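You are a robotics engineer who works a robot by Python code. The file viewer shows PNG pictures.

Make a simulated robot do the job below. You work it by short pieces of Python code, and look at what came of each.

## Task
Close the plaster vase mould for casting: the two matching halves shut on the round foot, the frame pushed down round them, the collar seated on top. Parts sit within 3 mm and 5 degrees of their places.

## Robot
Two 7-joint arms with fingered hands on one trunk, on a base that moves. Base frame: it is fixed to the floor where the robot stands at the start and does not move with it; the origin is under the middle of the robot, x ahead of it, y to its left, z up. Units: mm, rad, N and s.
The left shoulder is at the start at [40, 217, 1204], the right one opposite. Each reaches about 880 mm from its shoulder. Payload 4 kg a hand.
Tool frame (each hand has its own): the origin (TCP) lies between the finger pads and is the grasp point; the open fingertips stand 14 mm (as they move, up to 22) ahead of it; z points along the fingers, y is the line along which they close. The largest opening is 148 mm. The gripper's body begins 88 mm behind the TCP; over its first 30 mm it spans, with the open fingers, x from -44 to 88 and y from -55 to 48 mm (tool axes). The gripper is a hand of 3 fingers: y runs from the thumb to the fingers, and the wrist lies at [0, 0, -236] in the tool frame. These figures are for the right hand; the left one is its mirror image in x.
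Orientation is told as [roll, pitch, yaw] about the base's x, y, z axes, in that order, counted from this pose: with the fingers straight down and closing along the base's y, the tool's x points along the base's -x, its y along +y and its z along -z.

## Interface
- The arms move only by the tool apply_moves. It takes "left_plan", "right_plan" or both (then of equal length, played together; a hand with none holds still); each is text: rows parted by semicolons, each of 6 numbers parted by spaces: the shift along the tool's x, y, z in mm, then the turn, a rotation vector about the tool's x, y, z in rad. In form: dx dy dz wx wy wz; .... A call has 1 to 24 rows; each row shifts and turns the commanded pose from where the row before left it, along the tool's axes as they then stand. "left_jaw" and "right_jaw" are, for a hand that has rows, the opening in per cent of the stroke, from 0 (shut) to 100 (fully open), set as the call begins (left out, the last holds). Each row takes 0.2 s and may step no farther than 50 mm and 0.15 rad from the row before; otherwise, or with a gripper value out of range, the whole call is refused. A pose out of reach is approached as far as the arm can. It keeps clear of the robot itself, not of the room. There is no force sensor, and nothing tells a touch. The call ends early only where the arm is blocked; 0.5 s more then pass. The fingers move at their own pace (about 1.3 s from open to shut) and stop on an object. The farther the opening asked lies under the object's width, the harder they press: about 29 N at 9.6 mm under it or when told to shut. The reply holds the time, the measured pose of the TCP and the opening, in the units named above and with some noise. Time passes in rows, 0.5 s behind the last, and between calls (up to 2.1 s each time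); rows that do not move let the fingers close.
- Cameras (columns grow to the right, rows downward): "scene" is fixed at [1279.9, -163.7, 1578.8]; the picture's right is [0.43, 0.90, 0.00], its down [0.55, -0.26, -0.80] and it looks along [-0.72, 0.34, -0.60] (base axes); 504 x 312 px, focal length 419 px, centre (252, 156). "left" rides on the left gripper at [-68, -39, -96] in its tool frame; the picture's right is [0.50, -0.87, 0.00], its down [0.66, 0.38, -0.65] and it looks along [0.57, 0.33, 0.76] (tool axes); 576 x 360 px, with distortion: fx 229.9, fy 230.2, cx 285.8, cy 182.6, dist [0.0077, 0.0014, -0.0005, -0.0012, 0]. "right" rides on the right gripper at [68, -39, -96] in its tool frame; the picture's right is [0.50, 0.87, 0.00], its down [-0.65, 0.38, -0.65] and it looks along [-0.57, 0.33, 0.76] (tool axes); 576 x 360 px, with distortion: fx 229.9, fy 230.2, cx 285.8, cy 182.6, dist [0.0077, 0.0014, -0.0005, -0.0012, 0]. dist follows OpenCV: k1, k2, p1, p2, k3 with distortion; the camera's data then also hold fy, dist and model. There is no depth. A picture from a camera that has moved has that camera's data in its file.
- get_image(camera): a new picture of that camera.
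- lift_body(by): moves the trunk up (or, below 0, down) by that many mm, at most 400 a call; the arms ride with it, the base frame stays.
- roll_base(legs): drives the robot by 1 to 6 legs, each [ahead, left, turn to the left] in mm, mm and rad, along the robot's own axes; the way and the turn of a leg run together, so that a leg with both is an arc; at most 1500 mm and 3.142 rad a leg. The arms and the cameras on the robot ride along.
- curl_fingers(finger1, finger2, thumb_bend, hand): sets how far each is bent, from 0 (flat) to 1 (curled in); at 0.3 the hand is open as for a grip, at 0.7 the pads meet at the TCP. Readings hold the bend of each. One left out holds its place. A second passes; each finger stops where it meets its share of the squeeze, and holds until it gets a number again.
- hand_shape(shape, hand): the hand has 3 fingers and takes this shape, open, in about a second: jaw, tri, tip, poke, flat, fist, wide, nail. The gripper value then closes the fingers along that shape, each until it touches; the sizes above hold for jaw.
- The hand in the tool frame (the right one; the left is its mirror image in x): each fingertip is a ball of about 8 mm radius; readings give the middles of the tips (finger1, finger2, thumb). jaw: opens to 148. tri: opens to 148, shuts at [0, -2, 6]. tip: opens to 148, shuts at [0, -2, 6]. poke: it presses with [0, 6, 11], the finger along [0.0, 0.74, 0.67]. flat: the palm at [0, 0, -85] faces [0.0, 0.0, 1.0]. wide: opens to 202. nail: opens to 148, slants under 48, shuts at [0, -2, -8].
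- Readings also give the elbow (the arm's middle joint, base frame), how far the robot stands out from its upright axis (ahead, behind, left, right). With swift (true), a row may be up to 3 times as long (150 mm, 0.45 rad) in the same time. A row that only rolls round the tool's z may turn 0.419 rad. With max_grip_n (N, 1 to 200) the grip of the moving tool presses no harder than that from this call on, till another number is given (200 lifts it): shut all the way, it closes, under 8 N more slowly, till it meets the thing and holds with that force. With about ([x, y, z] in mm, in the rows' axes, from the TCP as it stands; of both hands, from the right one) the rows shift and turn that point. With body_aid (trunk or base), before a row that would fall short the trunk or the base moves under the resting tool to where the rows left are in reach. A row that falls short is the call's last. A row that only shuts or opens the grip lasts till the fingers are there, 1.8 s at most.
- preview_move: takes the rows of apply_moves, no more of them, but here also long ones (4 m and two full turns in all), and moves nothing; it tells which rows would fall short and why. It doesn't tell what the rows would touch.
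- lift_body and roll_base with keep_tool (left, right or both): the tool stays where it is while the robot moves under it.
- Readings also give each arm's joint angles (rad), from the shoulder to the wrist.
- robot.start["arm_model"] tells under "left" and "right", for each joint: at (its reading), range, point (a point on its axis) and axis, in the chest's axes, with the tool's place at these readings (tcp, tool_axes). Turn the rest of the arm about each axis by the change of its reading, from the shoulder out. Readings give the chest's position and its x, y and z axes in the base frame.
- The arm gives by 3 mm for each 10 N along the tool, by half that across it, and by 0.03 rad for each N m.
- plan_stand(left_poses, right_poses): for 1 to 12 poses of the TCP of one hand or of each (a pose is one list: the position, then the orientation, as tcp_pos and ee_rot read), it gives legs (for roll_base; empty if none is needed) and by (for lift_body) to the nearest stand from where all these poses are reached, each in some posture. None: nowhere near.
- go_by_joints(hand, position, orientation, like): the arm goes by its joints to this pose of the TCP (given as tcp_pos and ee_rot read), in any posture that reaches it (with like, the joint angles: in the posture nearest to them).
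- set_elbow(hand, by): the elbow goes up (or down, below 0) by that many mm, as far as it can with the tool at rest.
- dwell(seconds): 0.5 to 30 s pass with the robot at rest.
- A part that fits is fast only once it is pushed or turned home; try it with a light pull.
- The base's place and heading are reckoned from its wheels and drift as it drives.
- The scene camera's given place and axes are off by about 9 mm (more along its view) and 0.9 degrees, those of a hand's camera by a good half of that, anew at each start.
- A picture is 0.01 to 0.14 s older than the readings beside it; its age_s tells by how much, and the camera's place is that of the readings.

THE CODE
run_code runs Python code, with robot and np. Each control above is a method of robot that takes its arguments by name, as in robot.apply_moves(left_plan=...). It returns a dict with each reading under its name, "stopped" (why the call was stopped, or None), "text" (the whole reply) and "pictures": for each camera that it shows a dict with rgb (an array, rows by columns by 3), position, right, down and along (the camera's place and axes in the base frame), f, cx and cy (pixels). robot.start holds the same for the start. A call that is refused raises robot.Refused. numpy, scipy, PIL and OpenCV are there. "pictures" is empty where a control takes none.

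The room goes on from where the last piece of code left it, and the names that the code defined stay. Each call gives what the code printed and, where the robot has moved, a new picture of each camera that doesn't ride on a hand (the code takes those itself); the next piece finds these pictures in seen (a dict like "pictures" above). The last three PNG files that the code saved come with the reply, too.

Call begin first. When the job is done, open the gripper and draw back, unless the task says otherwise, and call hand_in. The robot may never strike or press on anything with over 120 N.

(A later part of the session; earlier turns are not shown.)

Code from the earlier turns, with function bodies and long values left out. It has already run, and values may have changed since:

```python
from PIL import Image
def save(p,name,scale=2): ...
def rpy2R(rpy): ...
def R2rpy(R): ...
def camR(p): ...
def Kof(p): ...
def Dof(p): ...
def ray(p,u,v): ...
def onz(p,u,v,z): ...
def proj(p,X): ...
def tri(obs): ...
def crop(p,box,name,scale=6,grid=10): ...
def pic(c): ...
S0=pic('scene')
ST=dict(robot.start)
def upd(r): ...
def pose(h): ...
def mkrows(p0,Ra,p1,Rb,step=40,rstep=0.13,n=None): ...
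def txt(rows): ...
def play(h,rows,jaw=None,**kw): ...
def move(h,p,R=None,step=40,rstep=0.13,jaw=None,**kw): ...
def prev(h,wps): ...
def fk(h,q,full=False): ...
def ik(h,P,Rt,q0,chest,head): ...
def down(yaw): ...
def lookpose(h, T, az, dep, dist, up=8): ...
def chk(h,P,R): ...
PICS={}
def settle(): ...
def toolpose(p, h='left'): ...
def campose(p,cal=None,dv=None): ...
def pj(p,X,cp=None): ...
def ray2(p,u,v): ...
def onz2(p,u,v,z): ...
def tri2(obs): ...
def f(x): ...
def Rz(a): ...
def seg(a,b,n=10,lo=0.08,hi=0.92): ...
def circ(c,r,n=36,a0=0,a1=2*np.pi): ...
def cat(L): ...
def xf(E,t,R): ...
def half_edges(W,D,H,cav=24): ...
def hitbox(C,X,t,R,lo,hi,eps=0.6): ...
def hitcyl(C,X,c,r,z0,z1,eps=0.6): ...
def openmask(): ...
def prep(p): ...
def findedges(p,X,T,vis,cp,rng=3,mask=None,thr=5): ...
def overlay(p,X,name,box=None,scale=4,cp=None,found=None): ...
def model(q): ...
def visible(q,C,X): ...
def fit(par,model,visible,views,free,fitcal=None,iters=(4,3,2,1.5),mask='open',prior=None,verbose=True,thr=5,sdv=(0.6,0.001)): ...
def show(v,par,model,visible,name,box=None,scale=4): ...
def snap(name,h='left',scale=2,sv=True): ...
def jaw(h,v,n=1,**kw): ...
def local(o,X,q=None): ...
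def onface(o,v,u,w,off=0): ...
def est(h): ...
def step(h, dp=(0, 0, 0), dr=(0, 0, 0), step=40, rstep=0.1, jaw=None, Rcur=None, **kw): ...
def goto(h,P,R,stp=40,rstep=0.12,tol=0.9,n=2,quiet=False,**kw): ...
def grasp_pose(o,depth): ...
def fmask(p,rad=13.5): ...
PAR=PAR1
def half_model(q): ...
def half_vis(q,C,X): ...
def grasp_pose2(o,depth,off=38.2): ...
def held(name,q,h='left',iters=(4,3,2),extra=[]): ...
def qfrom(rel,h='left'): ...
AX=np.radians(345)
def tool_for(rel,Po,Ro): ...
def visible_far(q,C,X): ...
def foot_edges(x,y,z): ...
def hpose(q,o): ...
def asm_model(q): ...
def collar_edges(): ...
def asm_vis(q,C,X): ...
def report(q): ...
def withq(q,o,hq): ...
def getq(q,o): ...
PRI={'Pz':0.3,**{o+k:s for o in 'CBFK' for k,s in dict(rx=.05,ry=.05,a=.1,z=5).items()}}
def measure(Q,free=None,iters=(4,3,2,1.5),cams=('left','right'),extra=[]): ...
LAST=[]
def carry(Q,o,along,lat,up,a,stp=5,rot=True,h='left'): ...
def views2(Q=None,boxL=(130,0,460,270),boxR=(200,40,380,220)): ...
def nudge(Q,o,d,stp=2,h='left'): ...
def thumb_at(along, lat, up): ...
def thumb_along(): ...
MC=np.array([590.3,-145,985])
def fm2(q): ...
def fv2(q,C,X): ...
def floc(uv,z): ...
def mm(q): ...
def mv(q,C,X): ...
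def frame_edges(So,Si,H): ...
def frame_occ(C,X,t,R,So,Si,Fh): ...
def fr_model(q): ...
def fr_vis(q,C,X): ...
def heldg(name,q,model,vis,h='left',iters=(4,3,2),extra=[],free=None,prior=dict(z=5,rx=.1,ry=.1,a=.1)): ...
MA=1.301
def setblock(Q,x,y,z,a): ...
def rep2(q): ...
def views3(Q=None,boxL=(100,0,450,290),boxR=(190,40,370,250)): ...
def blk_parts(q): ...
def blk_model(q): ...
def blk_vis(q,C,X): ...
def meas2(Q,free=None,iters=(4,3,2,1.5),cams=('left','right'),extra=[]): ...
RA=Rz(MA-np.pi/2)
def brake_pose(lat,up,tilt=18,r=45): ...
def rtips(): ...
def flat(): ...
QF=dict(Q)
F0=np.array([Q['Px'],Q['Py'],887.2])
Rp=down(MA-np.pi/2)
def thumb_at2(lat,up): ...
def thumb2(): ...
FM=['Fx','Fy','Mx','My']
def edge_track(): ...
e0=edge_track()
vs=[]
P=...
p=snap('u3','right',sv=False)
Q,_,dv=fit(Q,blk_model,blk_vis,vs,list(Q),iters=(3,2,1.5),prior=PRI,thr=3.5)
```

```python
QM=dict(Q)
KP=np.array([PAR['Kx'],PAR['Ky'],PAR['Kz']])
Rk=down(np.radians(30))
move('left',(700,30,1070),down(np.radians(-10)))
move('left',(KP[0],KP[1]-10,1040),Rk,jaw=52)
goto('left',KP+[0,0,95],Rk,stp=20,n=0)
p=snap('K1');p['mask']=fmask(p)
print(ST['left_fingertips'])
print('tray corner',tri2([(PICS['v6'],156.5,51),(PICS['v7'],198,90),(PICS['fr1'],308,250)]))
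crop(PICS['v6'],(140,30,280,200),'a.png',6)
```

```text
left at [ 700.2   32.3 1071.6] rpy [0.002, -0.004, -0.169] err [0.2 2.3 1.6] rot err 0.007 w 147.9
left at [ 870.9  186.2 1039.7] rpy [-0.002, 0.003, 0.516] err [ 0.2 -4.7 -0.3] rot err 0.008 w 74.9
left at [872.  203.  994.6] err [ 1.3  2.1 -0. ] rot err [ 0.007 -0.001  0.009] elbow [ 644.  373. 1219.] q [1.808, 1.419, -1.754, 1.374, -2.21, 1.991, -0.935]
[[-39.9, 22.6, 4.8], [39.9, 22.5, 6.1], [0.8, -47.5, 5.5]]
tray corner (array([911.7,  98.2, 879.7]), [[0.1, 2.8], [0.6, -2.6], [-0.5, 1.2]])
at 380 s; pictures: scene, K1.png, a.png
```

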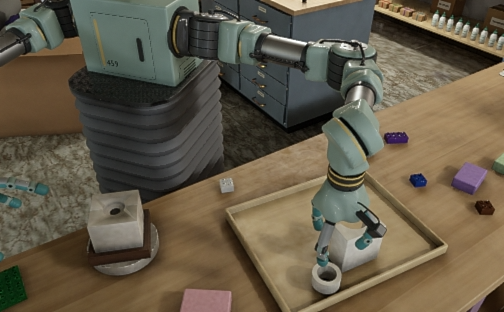

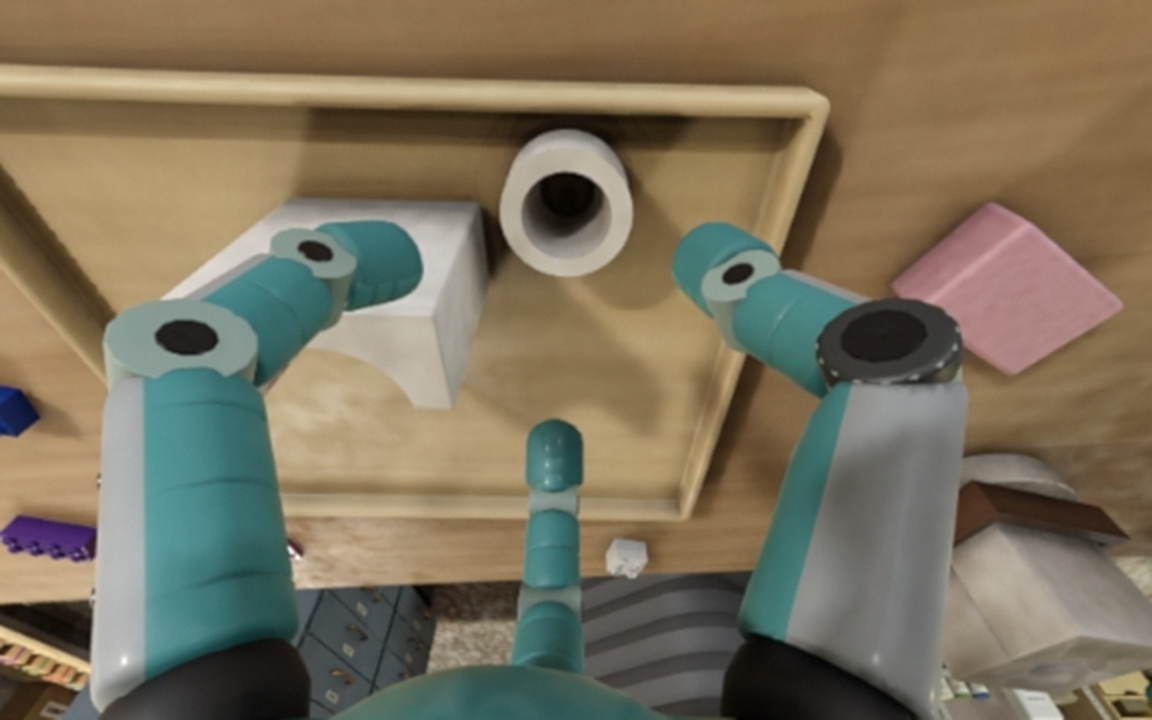

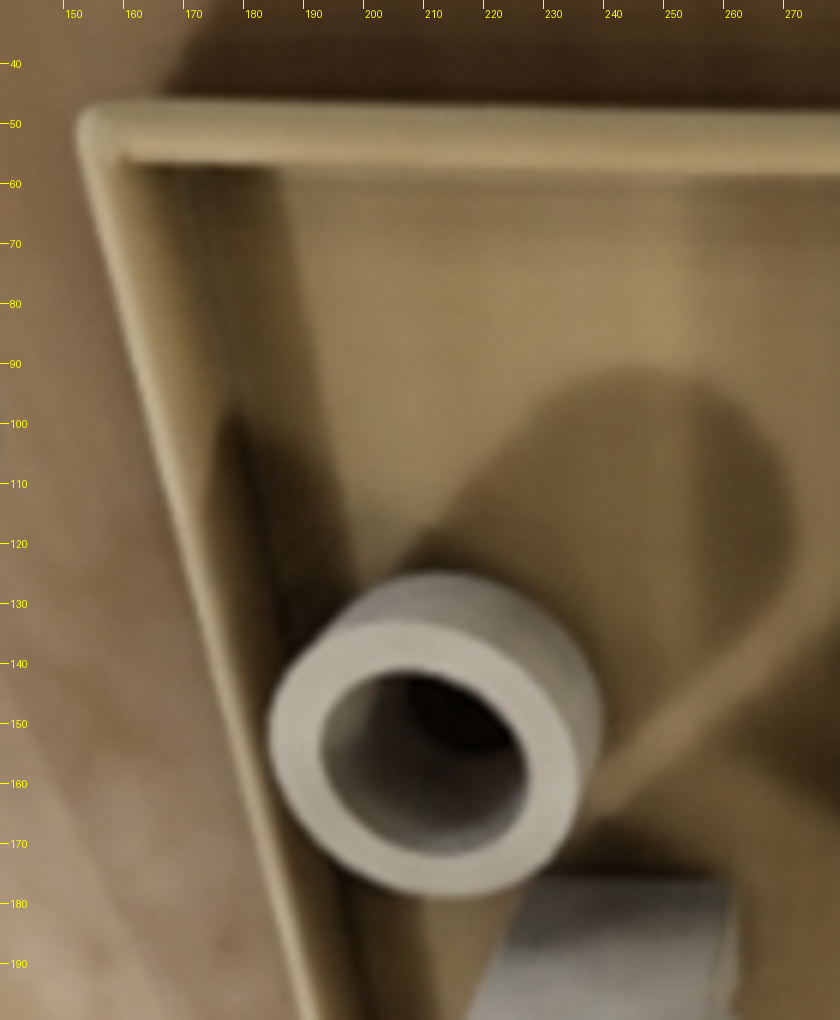

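```python
print('wall inner',onz2(PICS['K1'],283,56,882),onz2(PICS['K1'],283,56,879))
def col_model(q): return xf(collar_edges(),*hpose(q,''))
def col_vis(q,C,X):
    t,R=hpose(q,'');return ~hitcyl((C-t)@R,(X-t)@R,(0,0),PAR['Kr'],0,PAR['Kl'],0.3)
q=dict(x=KP[0],y=KP[1],z=PAR['Kz']-PAR['Kl'],rx=0,ry=0,a=0)
q1,_,dv=fit(q,col_model,col_vis,['K1','v6','v7','fr1','v1'],['x','y','z'],iters=(3,2,1.5));print(dv[:,:3])
Pg=np.array([q1['x'],q1['y'],q1['z']+PAR['Kl']-12+6])
goto('left',Pg+[0,0,40],Rk,stp=15,n=1)
goto('left',Pg,Rk,stp=8,n=1)
q2,rel=heldg('K2',q1,col_model,col_vis,free=['x','y','z'])
```

```text
wall inner [908.394 200.082 882.   ] [907.763 200.135 879.   ]
n [73, 80, 82, 63, 77] rms px 0.17
{'x': (870.6, 0.3), 'y': (200.6, 0.3), 'z': (872.9, 0.4)}
[[-0.366  0.466 -0.147]
 [-0.022 -0.078  0.164]
 [-0.319 -0.22  -0.506]
 [ 0.237  0.702  0.432]
 [ 0.469 -0.871  0.057]]
left at [871.2 199.9 933.9] err [ 0.7 -0.7  0.1] rot err [-0.004 -0.003 -0.001] elbow [ 644.  370. 1201.] q [1.639, 1.417, -1.751, 1.375, -2.077, 1.747, -0.824]
left at [870.8 200.5 894.2] err [ 0.3 -0.1  0.4] rot err [ 0.004 -0.003 -0.001] elbow [ 651.  367. 1197.] q [1.536, 1.396, -1.777, 1.351, -2.0, 1.588, -0.761]
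n [64] rms px 0.33
{'x': (869.5, 0.6), 'y': (199.9, 0.6), 'z': (872.7, 0.6)}
in tool [ 1.6  0.2 21.5] tcp [870.8 200.5 894.2] tips [[-39.9, 22.6, 4.8], [39.9, 22.5, 6.1], [0.8, -47.5, 5.5]]
at 386 s; pictures: scene, K2.png
```

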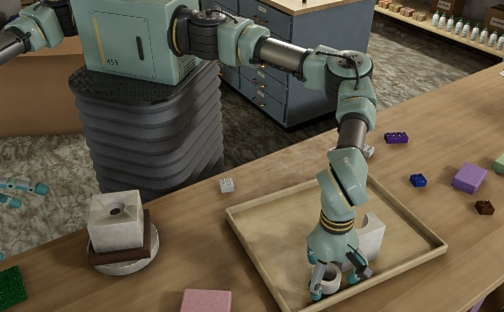

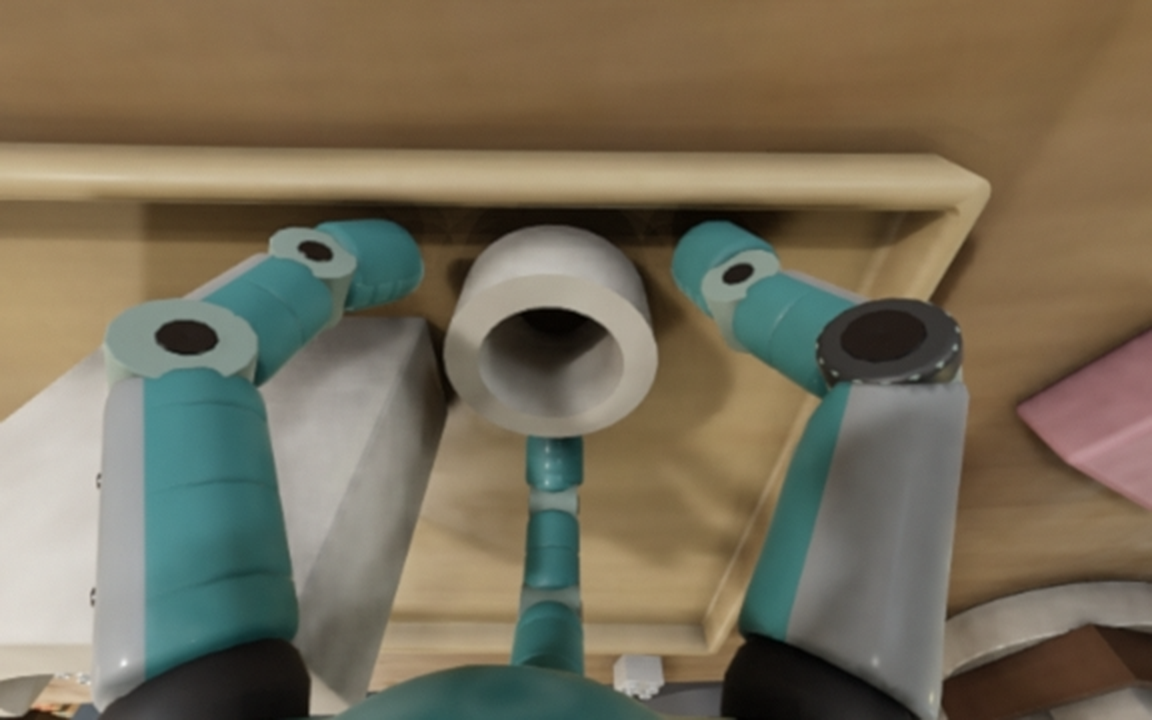

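```python
for v in (44,39,35):jaw('left',v,n=2)
settle()
KF=['x','y','z','rx','ry']
q2,rel=heldg('K3',q2,col_model,col_vis,free=KF)
step('left',(0,0,10),step=3);settle()
q2,rel=heldg('K4',qfrom(rel),col_model,col_vis,free=KF,iters=(6,4,2))
```

```text
left w 64.7 bend [0.53, 0.53, 0.52] tips [[-34.6, 19.3, 5.4], [35.6, 20.0, 5.8], [-0.9, -39.6, 6.2]]
left w 56.3 bend [0.56, 0.56, 0.54] tips [[-29.5, 17.4, 5.2], [28.7, 17.0, 5.3], [-0.2, -36.0, 5.1]]
left w 54.6 bend [0.57, 0.57, 0.55] tips [[-29.0, 17.2, 5.7], [28.6, 16.0, 5.1], [1.0, -34.6, 5.0]]
n [47] rms px 0.31
{'x': (871.1, 0.6), 'y': (199.7, 0.6), 'z': (872.9, 0.7), 'rx': (0.003, 0.009), 'ry': (0.004, 0.006)}
in tool [ 0.3 -0.9 21.4] tcp [870.8 200.5 894.2] tips [[-29.0, 17.2, 5.7], [28.6, 16.0, 5.1], [1.0, -34.6, 5.0]]
n [48] rms px 0.34
{'x': (872.2, 0.6), 'y': (200.9, 0.6), 'z': (883.1, 0.7), 'rx': (0.001, 0.009), 'ry': (0.001, 0.006)}
in tool [ 0.3 -0.9 21.6] tcp [871.9 201.7 904.7] tips [[-29.0, 17.2, 5.7], [28.2, 15.9, 4.6], [1.0, -34.6, 5.0]]
at 392 s; pictures: scene, K3.png, K4.png
```

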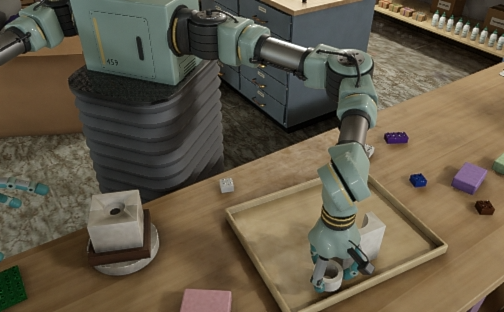

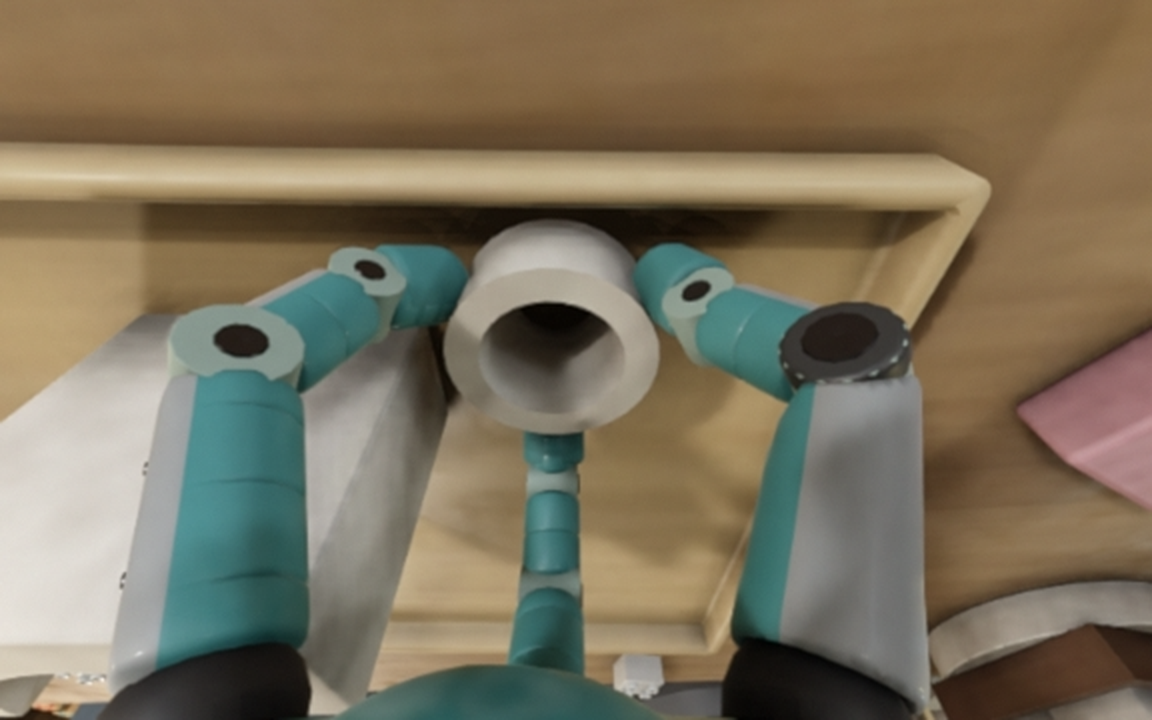

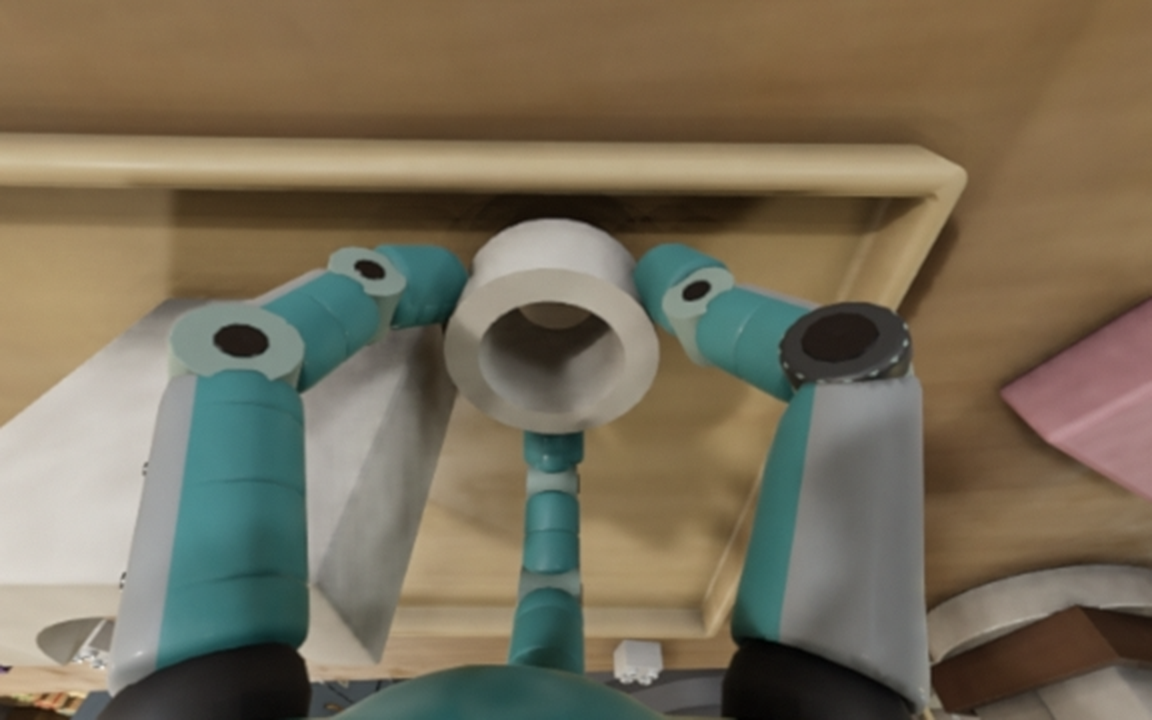

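```python
REL=rel
step('left',(0,0,25),step=8);step('left',(0,-6,125),step=20)
Rk2=down(np.radians(15))
Q=dict(QM);Q.update(Frx=0,Fry=0)
MT=887.2+99
Pk=np.array([Q['Mx'],Q['My'],MT+25])-Rk2@REL[0]
move('left',(700,0,1055),Rk2,step=25)
move('left',(Pk[0],Pk[1],1050),Rk2,step=25)
goto('left',Pk,Rk2,stp=10,n=1)
Q=withq(Q,'K',qfrom(REL));Q['Ka']=0
KF2=['Kx','Ky','Kz','Krx','Kry']
Q=meas2(Q,KF2,iters=(4,3,2,1.5));views3(Q,boxL=(150,0,420,270),boxR=(210,130,350,260))
crop(PICS[LAST[1]],(235,160,325,240),'c.png',12)
```

```text
left at [ 698.6    2.8 1054.8] rpy [-0.005, 0.002, 0.259] err [-1.4  2.8 -0.2] rot err 0.006 w 54.5
left at [ 592.5 -146.9 1047.7] rpy [0.004, -0.001, 0.266] err [ 2.3 -2.6 -2.3] rot err 0.006 w 54.3
left at [ 590.1 -142.6 1032.5] err [-0.1  1.6 -0.4] rot err [ 0.004  0.001 -0.004] elbow [ 683.  118. 1247.] q [1.71, 0.698, -1.536, 1.934, -2.105, 2.028, 0.061]
foot [ 590.1 -145.2  885.8] block [ 590.2 -145.2  887. ] a 1.303 block-foot [ 0.1 -0.1  1.3]
  F vs block along/lat/up [ 0.7 -0.5  0.2] yaw deg -0.41 tilt [0. 0.]
  K vs block along/lat/up [ -0.3   0.6 124.7] yaw deg 15.34 tilt [-1.09 -0.51]
  dv [[-0.4, -0.9, 0.1], [0.2, 1.4, 0.9]]
at 403 s; pictures: scene, a.png, b.png, c.png
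```

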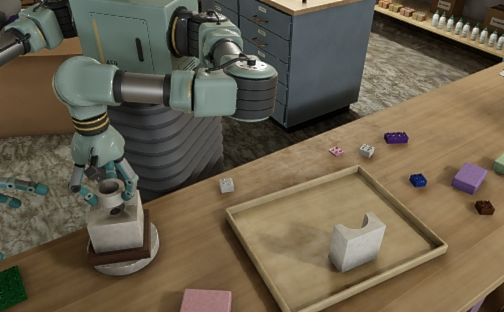

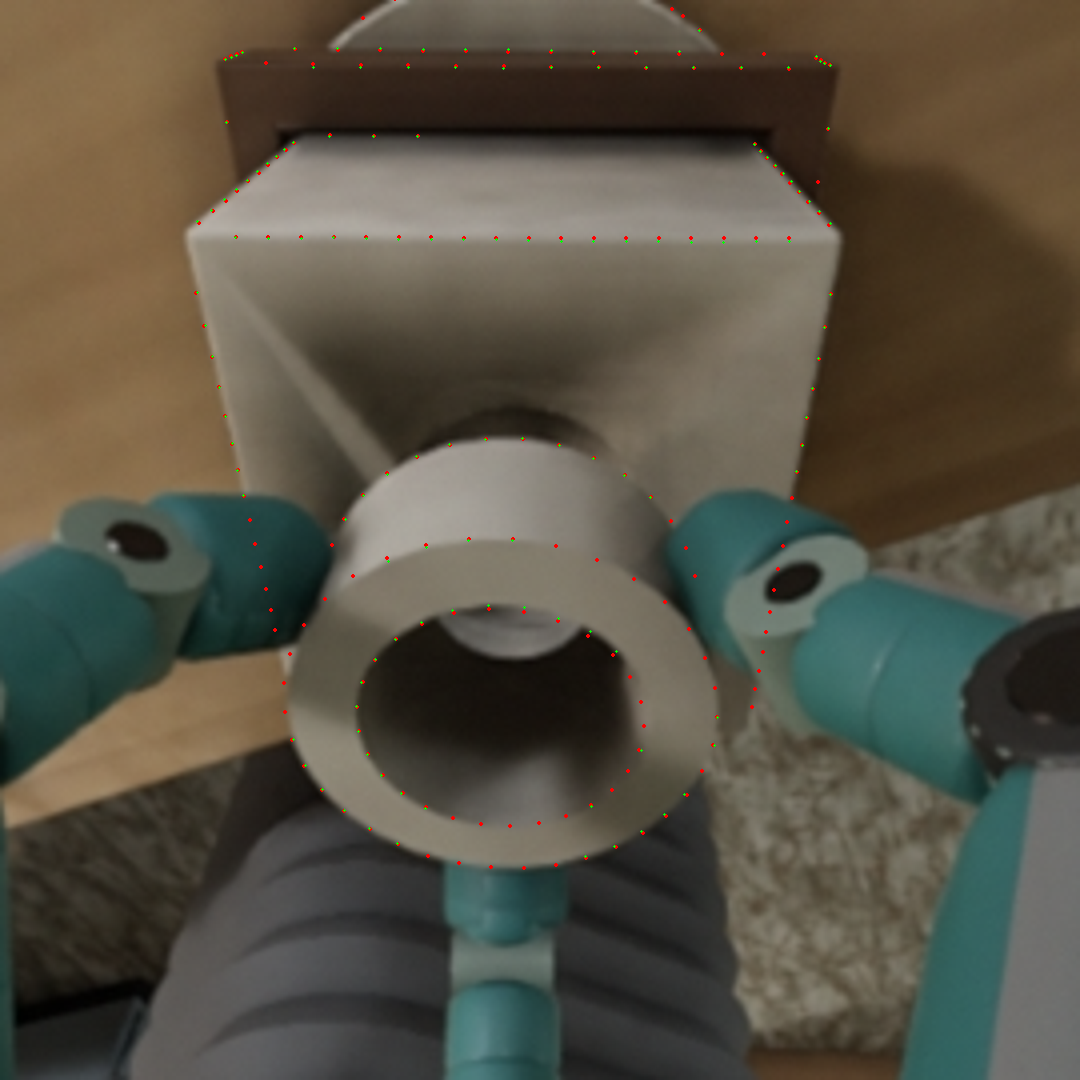

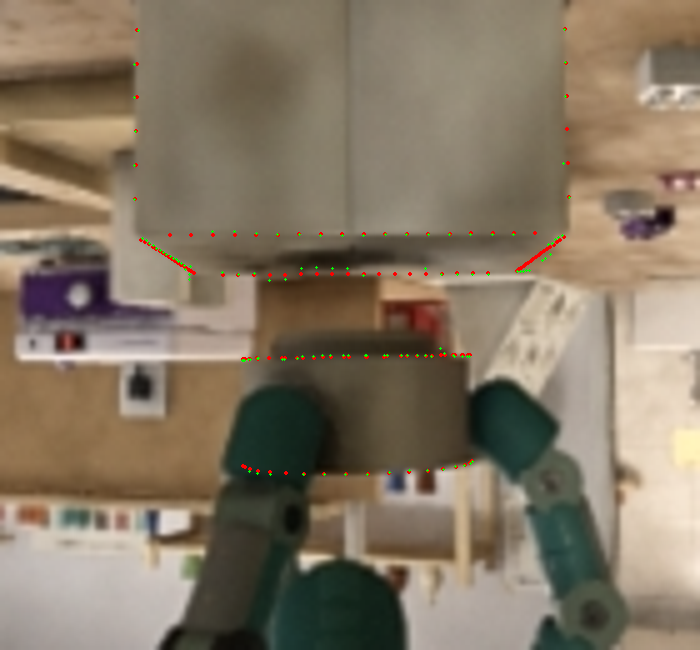

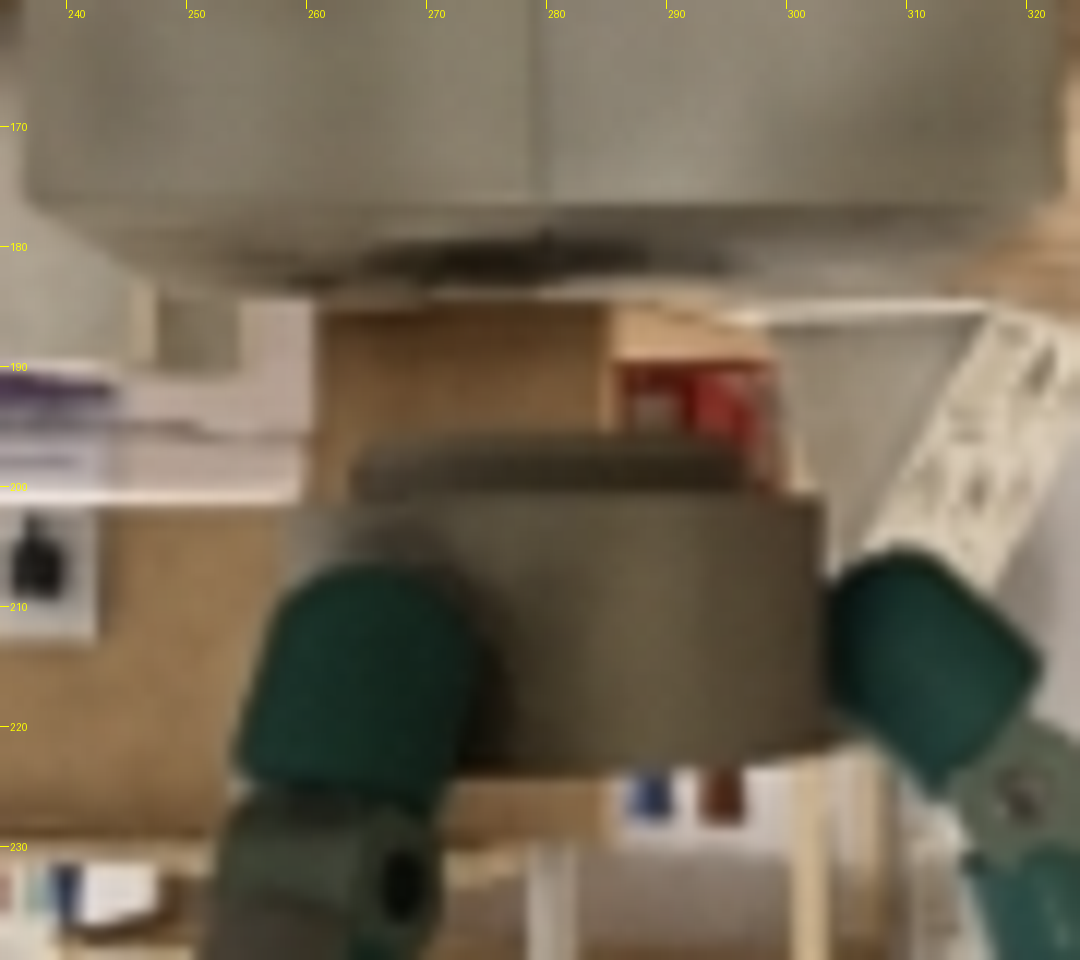

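```python
step('left',(0,0,0),dr=Rz(AX)@np.radians([0.5,0.3,0]));Q['Krx']=0;Q['Kry']=0
Q=nudge(Q,'K',(0.3,-0.6,-16.5),stp=4);Q=meas2(Q,KF2)
views3(boxL=(150,0,420,270),boxR=(210,130,350,260))
```

```text
foot [ 590.1 -145.2  885.8] block [ 590.2 -145.2  887. ] a 1.303 block-foot [ 0.1 -0.1  1.3]
  F vs block along/lat/up [ 0.7 -0.5  0.2] yaw deg -0.41 tilt [0. 0.]
  K vs block along/lat/up [ -0.   -0.5 109.3] yaw deg 15.34 tilt [-0.61 -0.31]
  dv [[-0.1, -0.7, -0.0], [0.2, 1.4, 0.8]]
at 405 s; pictures: scene, a.png, b.png
```

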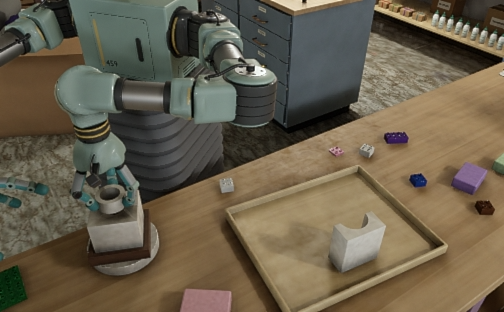

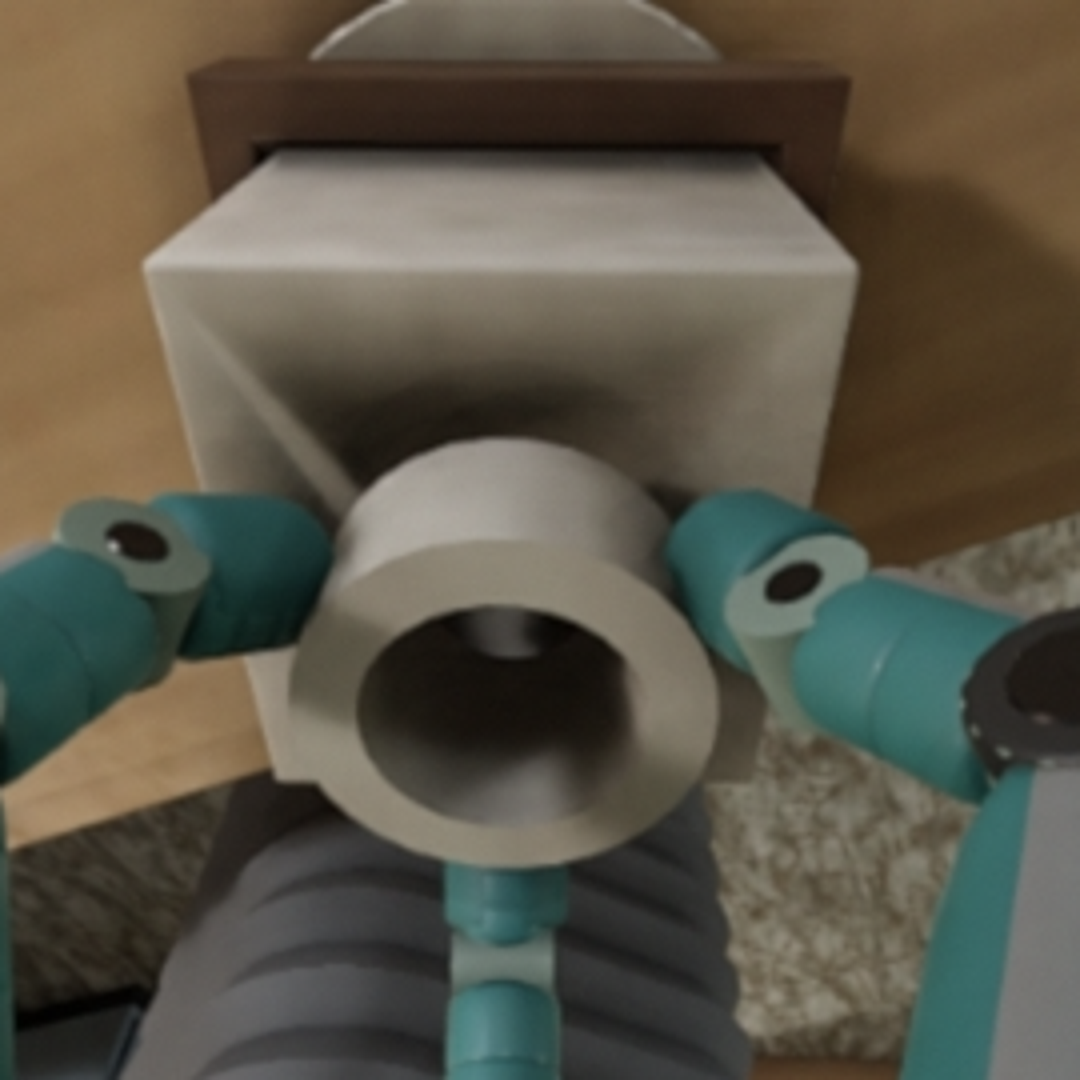

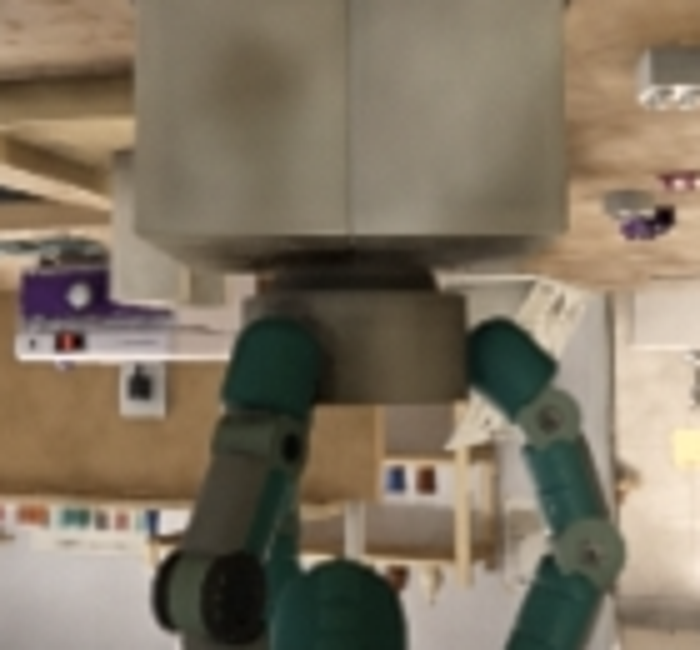

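```python
for d in ((0,0.4,-6),(0,0,-3),(0,0,-2)):
    Q=nudge(Q,'K',d,stp=1.5);Q['Kz']=max(Q['Kz'],Q['Mz']+99);Q=meas2(Q,KF2);print(ST['left_fingertips'],est('left')[0].round(1))
views3(boxL=(150,0,420,270),boxR=(210,130,350,260))
```

```text
foot [ 590.1 -145.2  885.8] block [ 590.2 -145.2  887. ] a 1.303 block-foot [ 0.1 -0.1  1.3]
  F vs block along/lat/up [ 0.7 -0.5  0.2] yaw deg -0.41 tilt [0. 0.]
  K vs block along/lat/up [ -0.3   1.2 103.6] yaw deg 15.34 tilt [-0.16  0.14]
  dv [[0.7, -0.4, 0.0], [0.3, 1.5, 0.8]]
[[-29.1, 17.6, 5.0], [28.1, 16.9, 4.3], [0.3, -34.8, 5.0]] [ 589.  -142.6 1011.4]
foot [ 590.1 -145.2  885.8] block [ 590.2 -145.2  887. ] a 1.303 block-foot [ 0.1 -0.1  1.3]
  F vs block along/lat/up [ 0.7 -0.5  0.2] yaw deg -0.41 tilt [0. 0.]
  K vs block along/lat/up [  0.7   0.6 100.6] yaw deg 15.34 tilt [-0.43 -0.1 ]
  dv [[-0.0, -1.0, -0.2], [0.3, 1.5, 0.8]]
[[-29.1, 17.6, 5.0], [28.1, 16.9, 4.3], [0.3, -34.8, 5.0]] [ 590.4 -142.8 1008.4]
foot [ 590.1 -145.2  885.8] block [ 590.2 -145.2  887. ] a 1.303 block-foot [ 0.1 -0.1  1.3]
  F vs block along/lat/up [ 0.7 -0.5  0.2] yaw deg -0.41 tilt [0. 0.]
  K vs block along/lat/up [ 0.2  0.6 99.3] yaw deg 15.34 tilt [-0.96 -0.74]
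  dv [[-0.4, -0.3, 0.2], [0.2, 1.4, 0.9]]
[[-29.1, 17.6, 5.0], [28.1, 16.9, 4.3], [0.3, -34.8, 5.0]] [ 590.3 -143.2 1006.7]
at 409 s; pictures: scene, a.png, b.png
```

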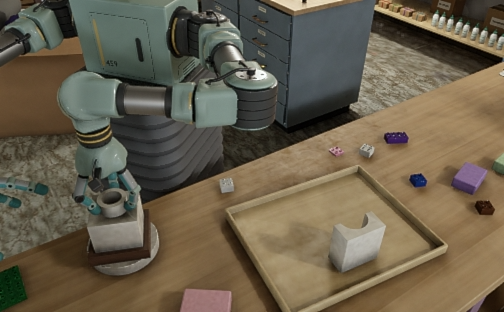

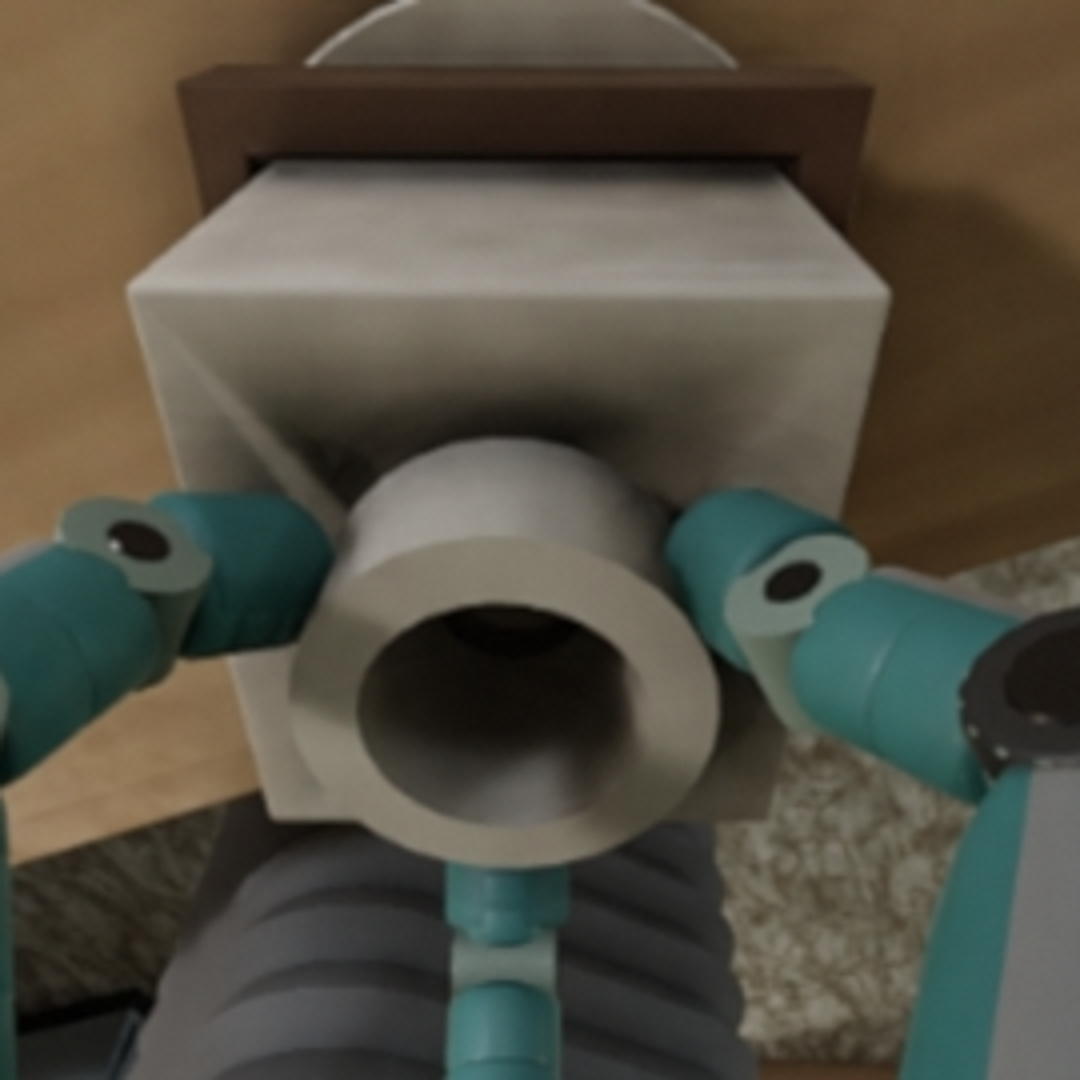

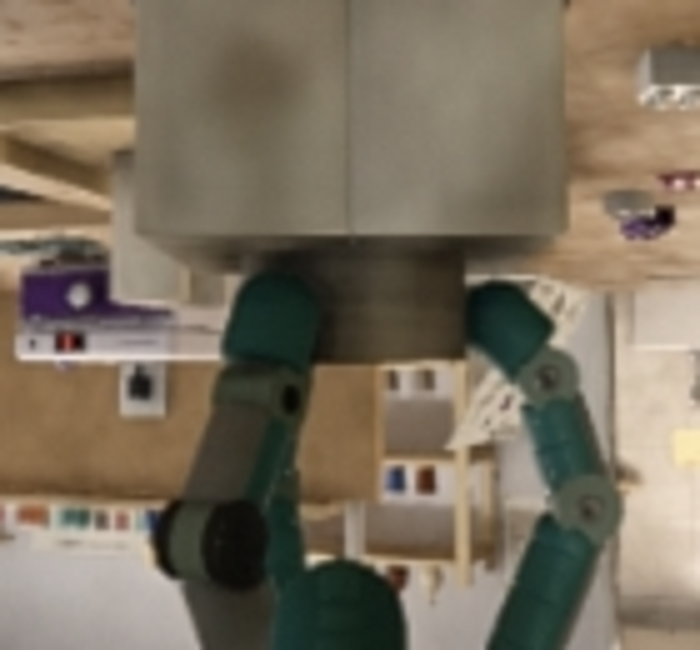

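```python
step('left',(0,0,-1.5),step=1);settle();Q=meas2(Q,KF2);print(est('left')[0].round(1))
step('left',(0,0,0.8),step=1)
jaw('left',42,n=2);jaw('left',70,n=2)
step('left',(0,0,90),step=15);jaw('left',100)
vs=[]
for i,(az,dep,dist) in enumerate(((165,45,270),(250,45,270),(80,72,250))):
    P,R=lookpose('left',MC-[0,0,25],az,dep,dist,up=12)
    print(P.round(),(np.array(ST['left_fingertips'])@R.T+P).round())
    if i>0:move('left',(pose('left')[0]+P)/2+[0,0,35],down(np.radians((0,57,15)[i])))
    move('left',P,R);settle();p=snap('w%d'%i,sv=False);p['mask']=fmask(p);vs.append('w%d'%i)
p=snap('w3','right',sv=False);p['mask']=fmask(p);vs.append('w3')
Q.update(Krx=0,Kry=0)
Q,_,dv=fit(Q,blk_model,blk_vis,vs,[k for k in Q if k!='Ka'],iters=(3,2,1.5),prior=PRI,thr=3.5);rep2(Q);print(dv[:,:3])
crop(PICS['w3'],(190,40,370,230),'a.png',5,0)
Image.fromarray(np.hstack([np.asarray(PICS[n]['rgb'])[10:250,170:390] for n in ('w0','w1')]).astype(np.uint8)).resize((440*4,240*4),Image.BICUBIC).save('b.png')
crop(PICS['w2'],(170,20,400,240),'c.png',4,0)
```

```text
foot [ 590.1 -145.2  885.8] block [ 590.2 -145.2  887. ] a 1.303 block-foot [ 0.1 -0.1  1.3]
  F vs block along/lat/up [ 0.7 -0.5  0.2] yaw deg -0.41 tilt [0. 0.]
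  K vs block along/lat/up [ 0.2  0.6 99.3] yaw deg 15.34 tilt [-1.01 -0.89]
  dv [[-0.5, -0.3, 0.3], [0.3, 1.4, 0.8]]
[ 590.2 -143.1 1006.3]
left w 62.4 bend [0.54, 0.54, 0.53] tips [[-33.3, 19.6, 5.7], [32.9, 19.6, 5.8], [0.6, -39.0, 5.9]]
left w 99.3 bend [0.42, 0.42, 0.44] tips [[-51.7, 30.3, 6.0], [51.9, 30.3, 6.5], [0.2, -59.8, 6.5]]
left w 147.4 bend [0.3, 0.3, 0.3] tips [[-70.9, 40.7, 7.2], [70.4, 41.3, 6.1], [-0.3, -81.9, 6.1]]
[ 677. -169. 1080.] [[ 732. -110. 1062.]
 [ 600. -147. 1097.]
 [ 695. -247. 1063.]]
left at [ 677.2 -170.4 1081. ] rpy [0.145, 0.24, 0.284] err [-0.1 -1.7  0.5] rot err 0.007 w 147.5
[ 622.  -60. 1080.] [[ 568.   -1. 1062.]
 [ 593. -135. 1097.]
 [ 701.  -49. 1063.]]
left at [ 649.2 -114.5 1116.3] rpy [-0.001, -0.001, 1.0] err [-0.9 -0.2  1.1] rot err 0.005 w 147.5
left at [ 621.5  -59.8 1080.9] rpy [0.147, 0.246, 1.757] err [-0.   0.6  0.4] rot err 0.007 w 147.5
[ 587. -164. 1089.] [[ 649. -217. 1090.]
 [ 601.  -86. 1068.]
 [ 510. -193. 1091.]]
left at [ 601.2 -112.4 1119.4] rpy [0.002, -0.001, 0.26] err [-3.  -0.4 -0.7] rot err 0.003 w 147.5
left at [ 589.  -164.5 1087.7] rpy [-0.095, -0.163, -1.211] err [ 2.5 -0.4 -1.6] rot err 0.004 w 147.5
n [212, 226, 200, 211] rms px 0.33
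{'Px': (590.6, 0.3), 'Py': (-144.9, 0.3), 'Pz': (885.8, 0.2), 'Mx': (590.8, 0.3), 'My': (-145.1, 0.3), 'Mz': (887.4, 0.2), 'Ma': (1.302, 0.002), 'Fx': (591.1, 0.4), 'Fy': (-145.3, 0.4), 'Fz': (886.8, 0.3), 'Frx': (0.01, 0.004), 'Fry': (-0.0, 0.004), 'Fa': (-0.273, 0.003), 'Kx': (590.5, 0.3), 'Ky': (-144.2, 0.4), 'Kz': (986.0, 0.2), 'Krx': (0.002, 0.004), 'Kry': (-0.005, 0.004)}
foot [ 590.6 -144.9  885.8] block [ 590.8 -145.1  887.4] a 1.302 block-foot [ 0.3 -0.1  1.6]
  F vs block along/lat/up [ 0.3 -0.1 -0.6] yaw deg -0.24 tilt [0.58 0.14]
  K vs block along/lat/up [-0.6  0.8 98.6] yaw deg 15.42 tilt [ 0.18 -0.24]
[[-0.207 -0.9   -0.631]
 [-0.448 -0.631 -0.603]
 [ 0.057  0.333  0.167]
 [ 0.598  1.197  0.58 ]]
at 432 s; pictures: scene, a.png, b.png, c.png
```

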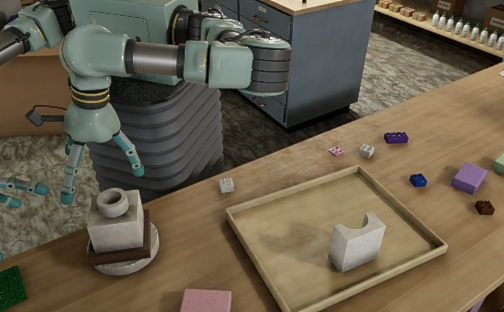

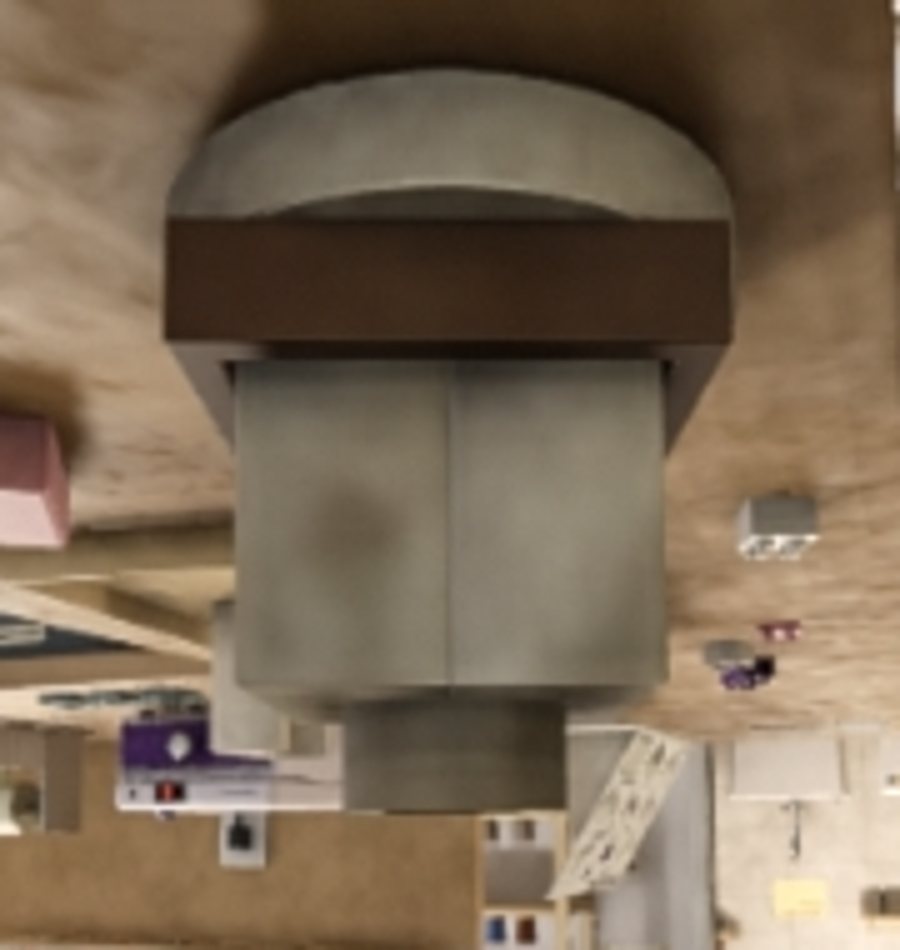

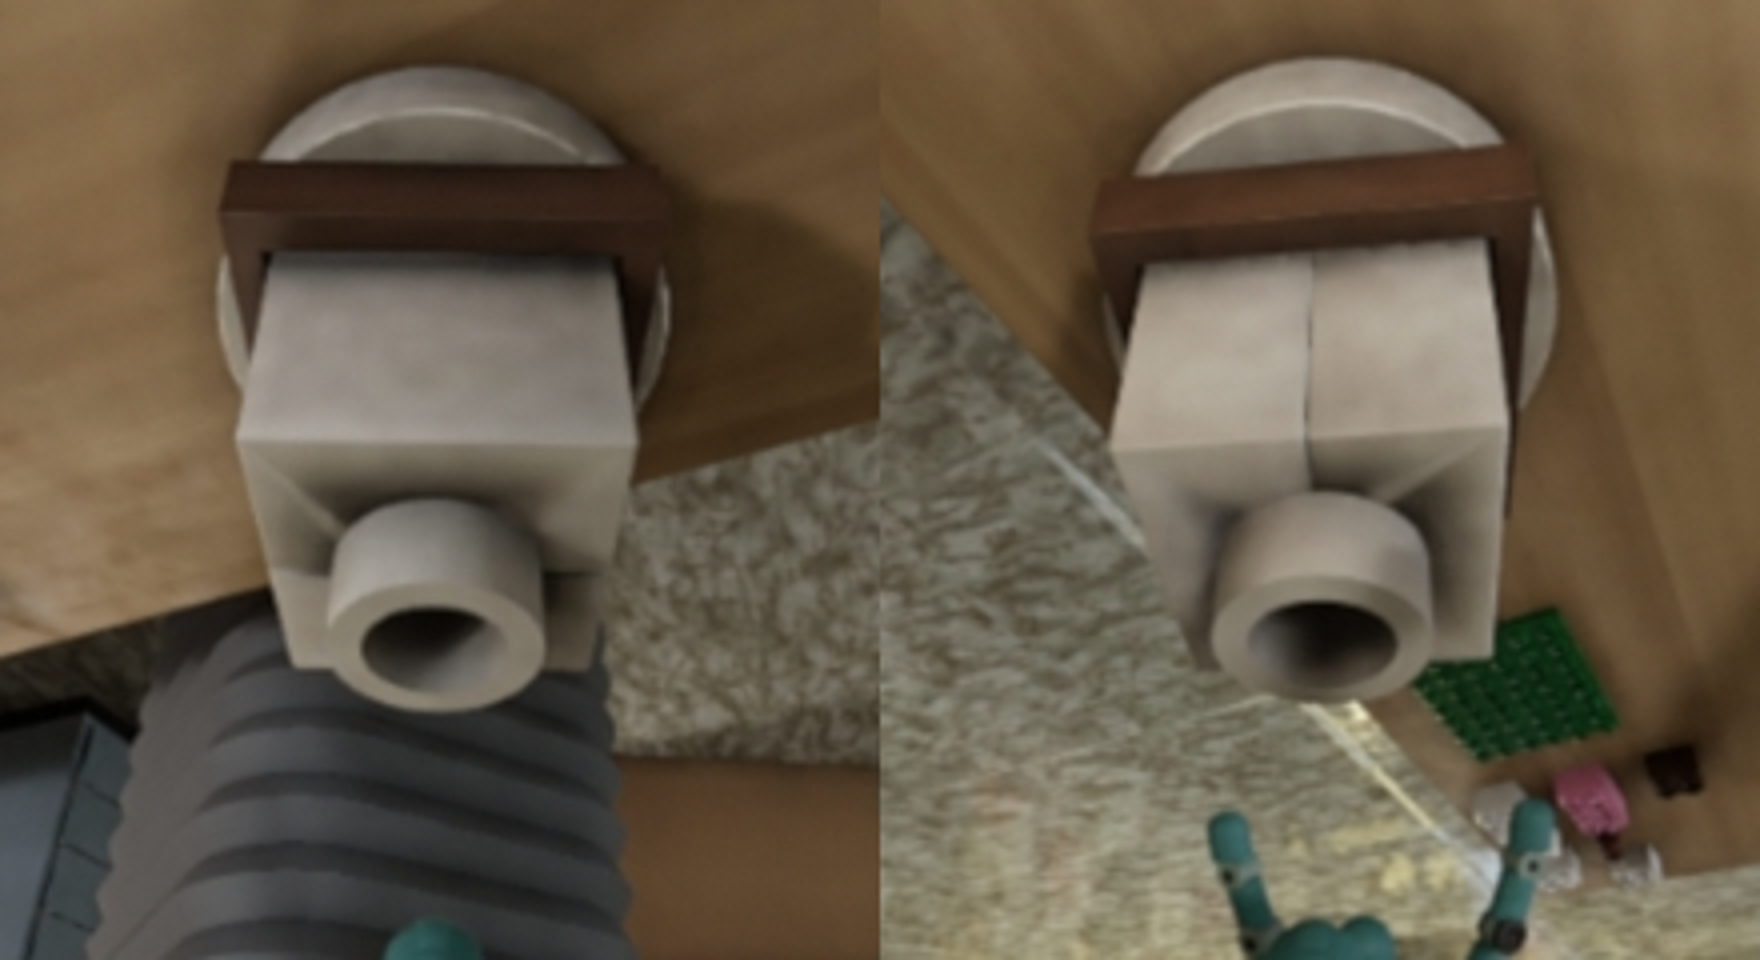

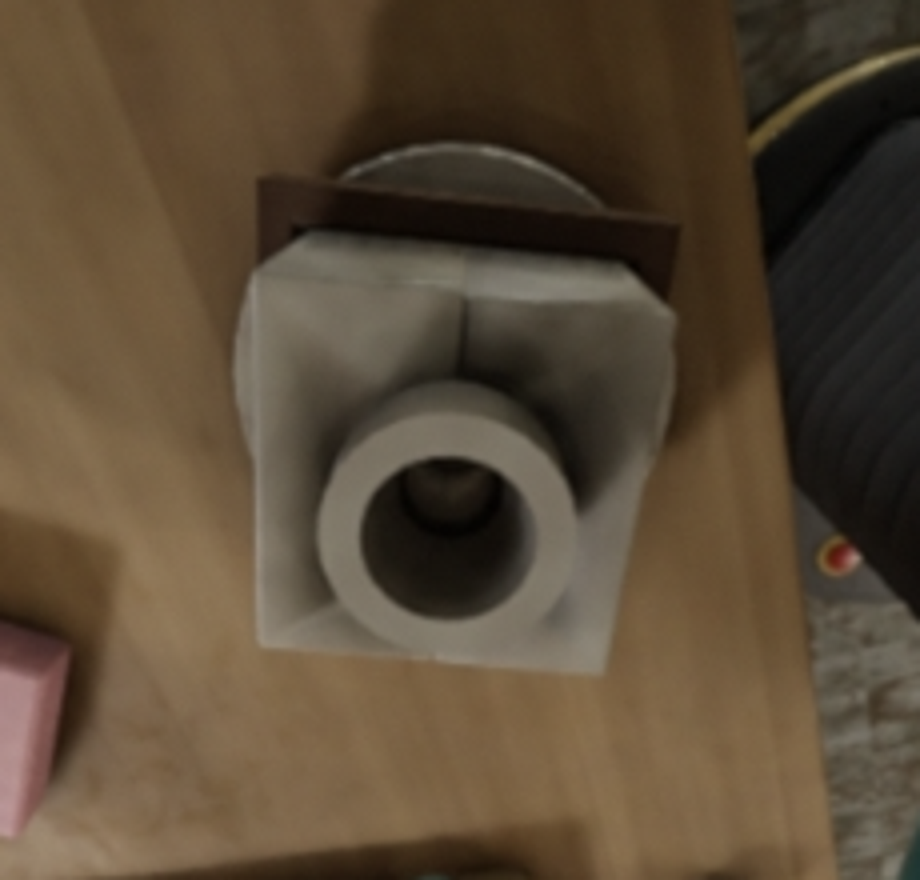

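```python
step('left',(0,0,70),step=25)
move('left',(590,60,1170),down(-0.8))
step('right',(-30,-50,60),step=25)
move('right',(380,-330,1150),down(-0.3))
upd(robot.dwell(seconds=2))
S1=pic('scene')
Image.fromarray(np.vstack([np.asarray(S0['rgb'])[100:],np.asarray(S1['rgb'])[100:]]).astype(np.uint8)).resize((1512,212*6),Image.LANCZOS).save('a.png')
snap('z','right')
print(ST['left_grip_width'],ST['right_grip_width'])
```

```text
left at [ 590.6   60.8 1168.4] rpy [-0.001, -0.001, -0.8] err [ 0.6  0.8 -1.6] rot err 0.001 w 147.5
right at [ 379.7 -330.6 1152.3] rpy [-0.005, 0.004, -0.295] err [-0.3 -0.6  2.3] rot err 0.008 w 147.3
147.5 147.3
at 441 s; pictures: scene, a.png, z.png
```

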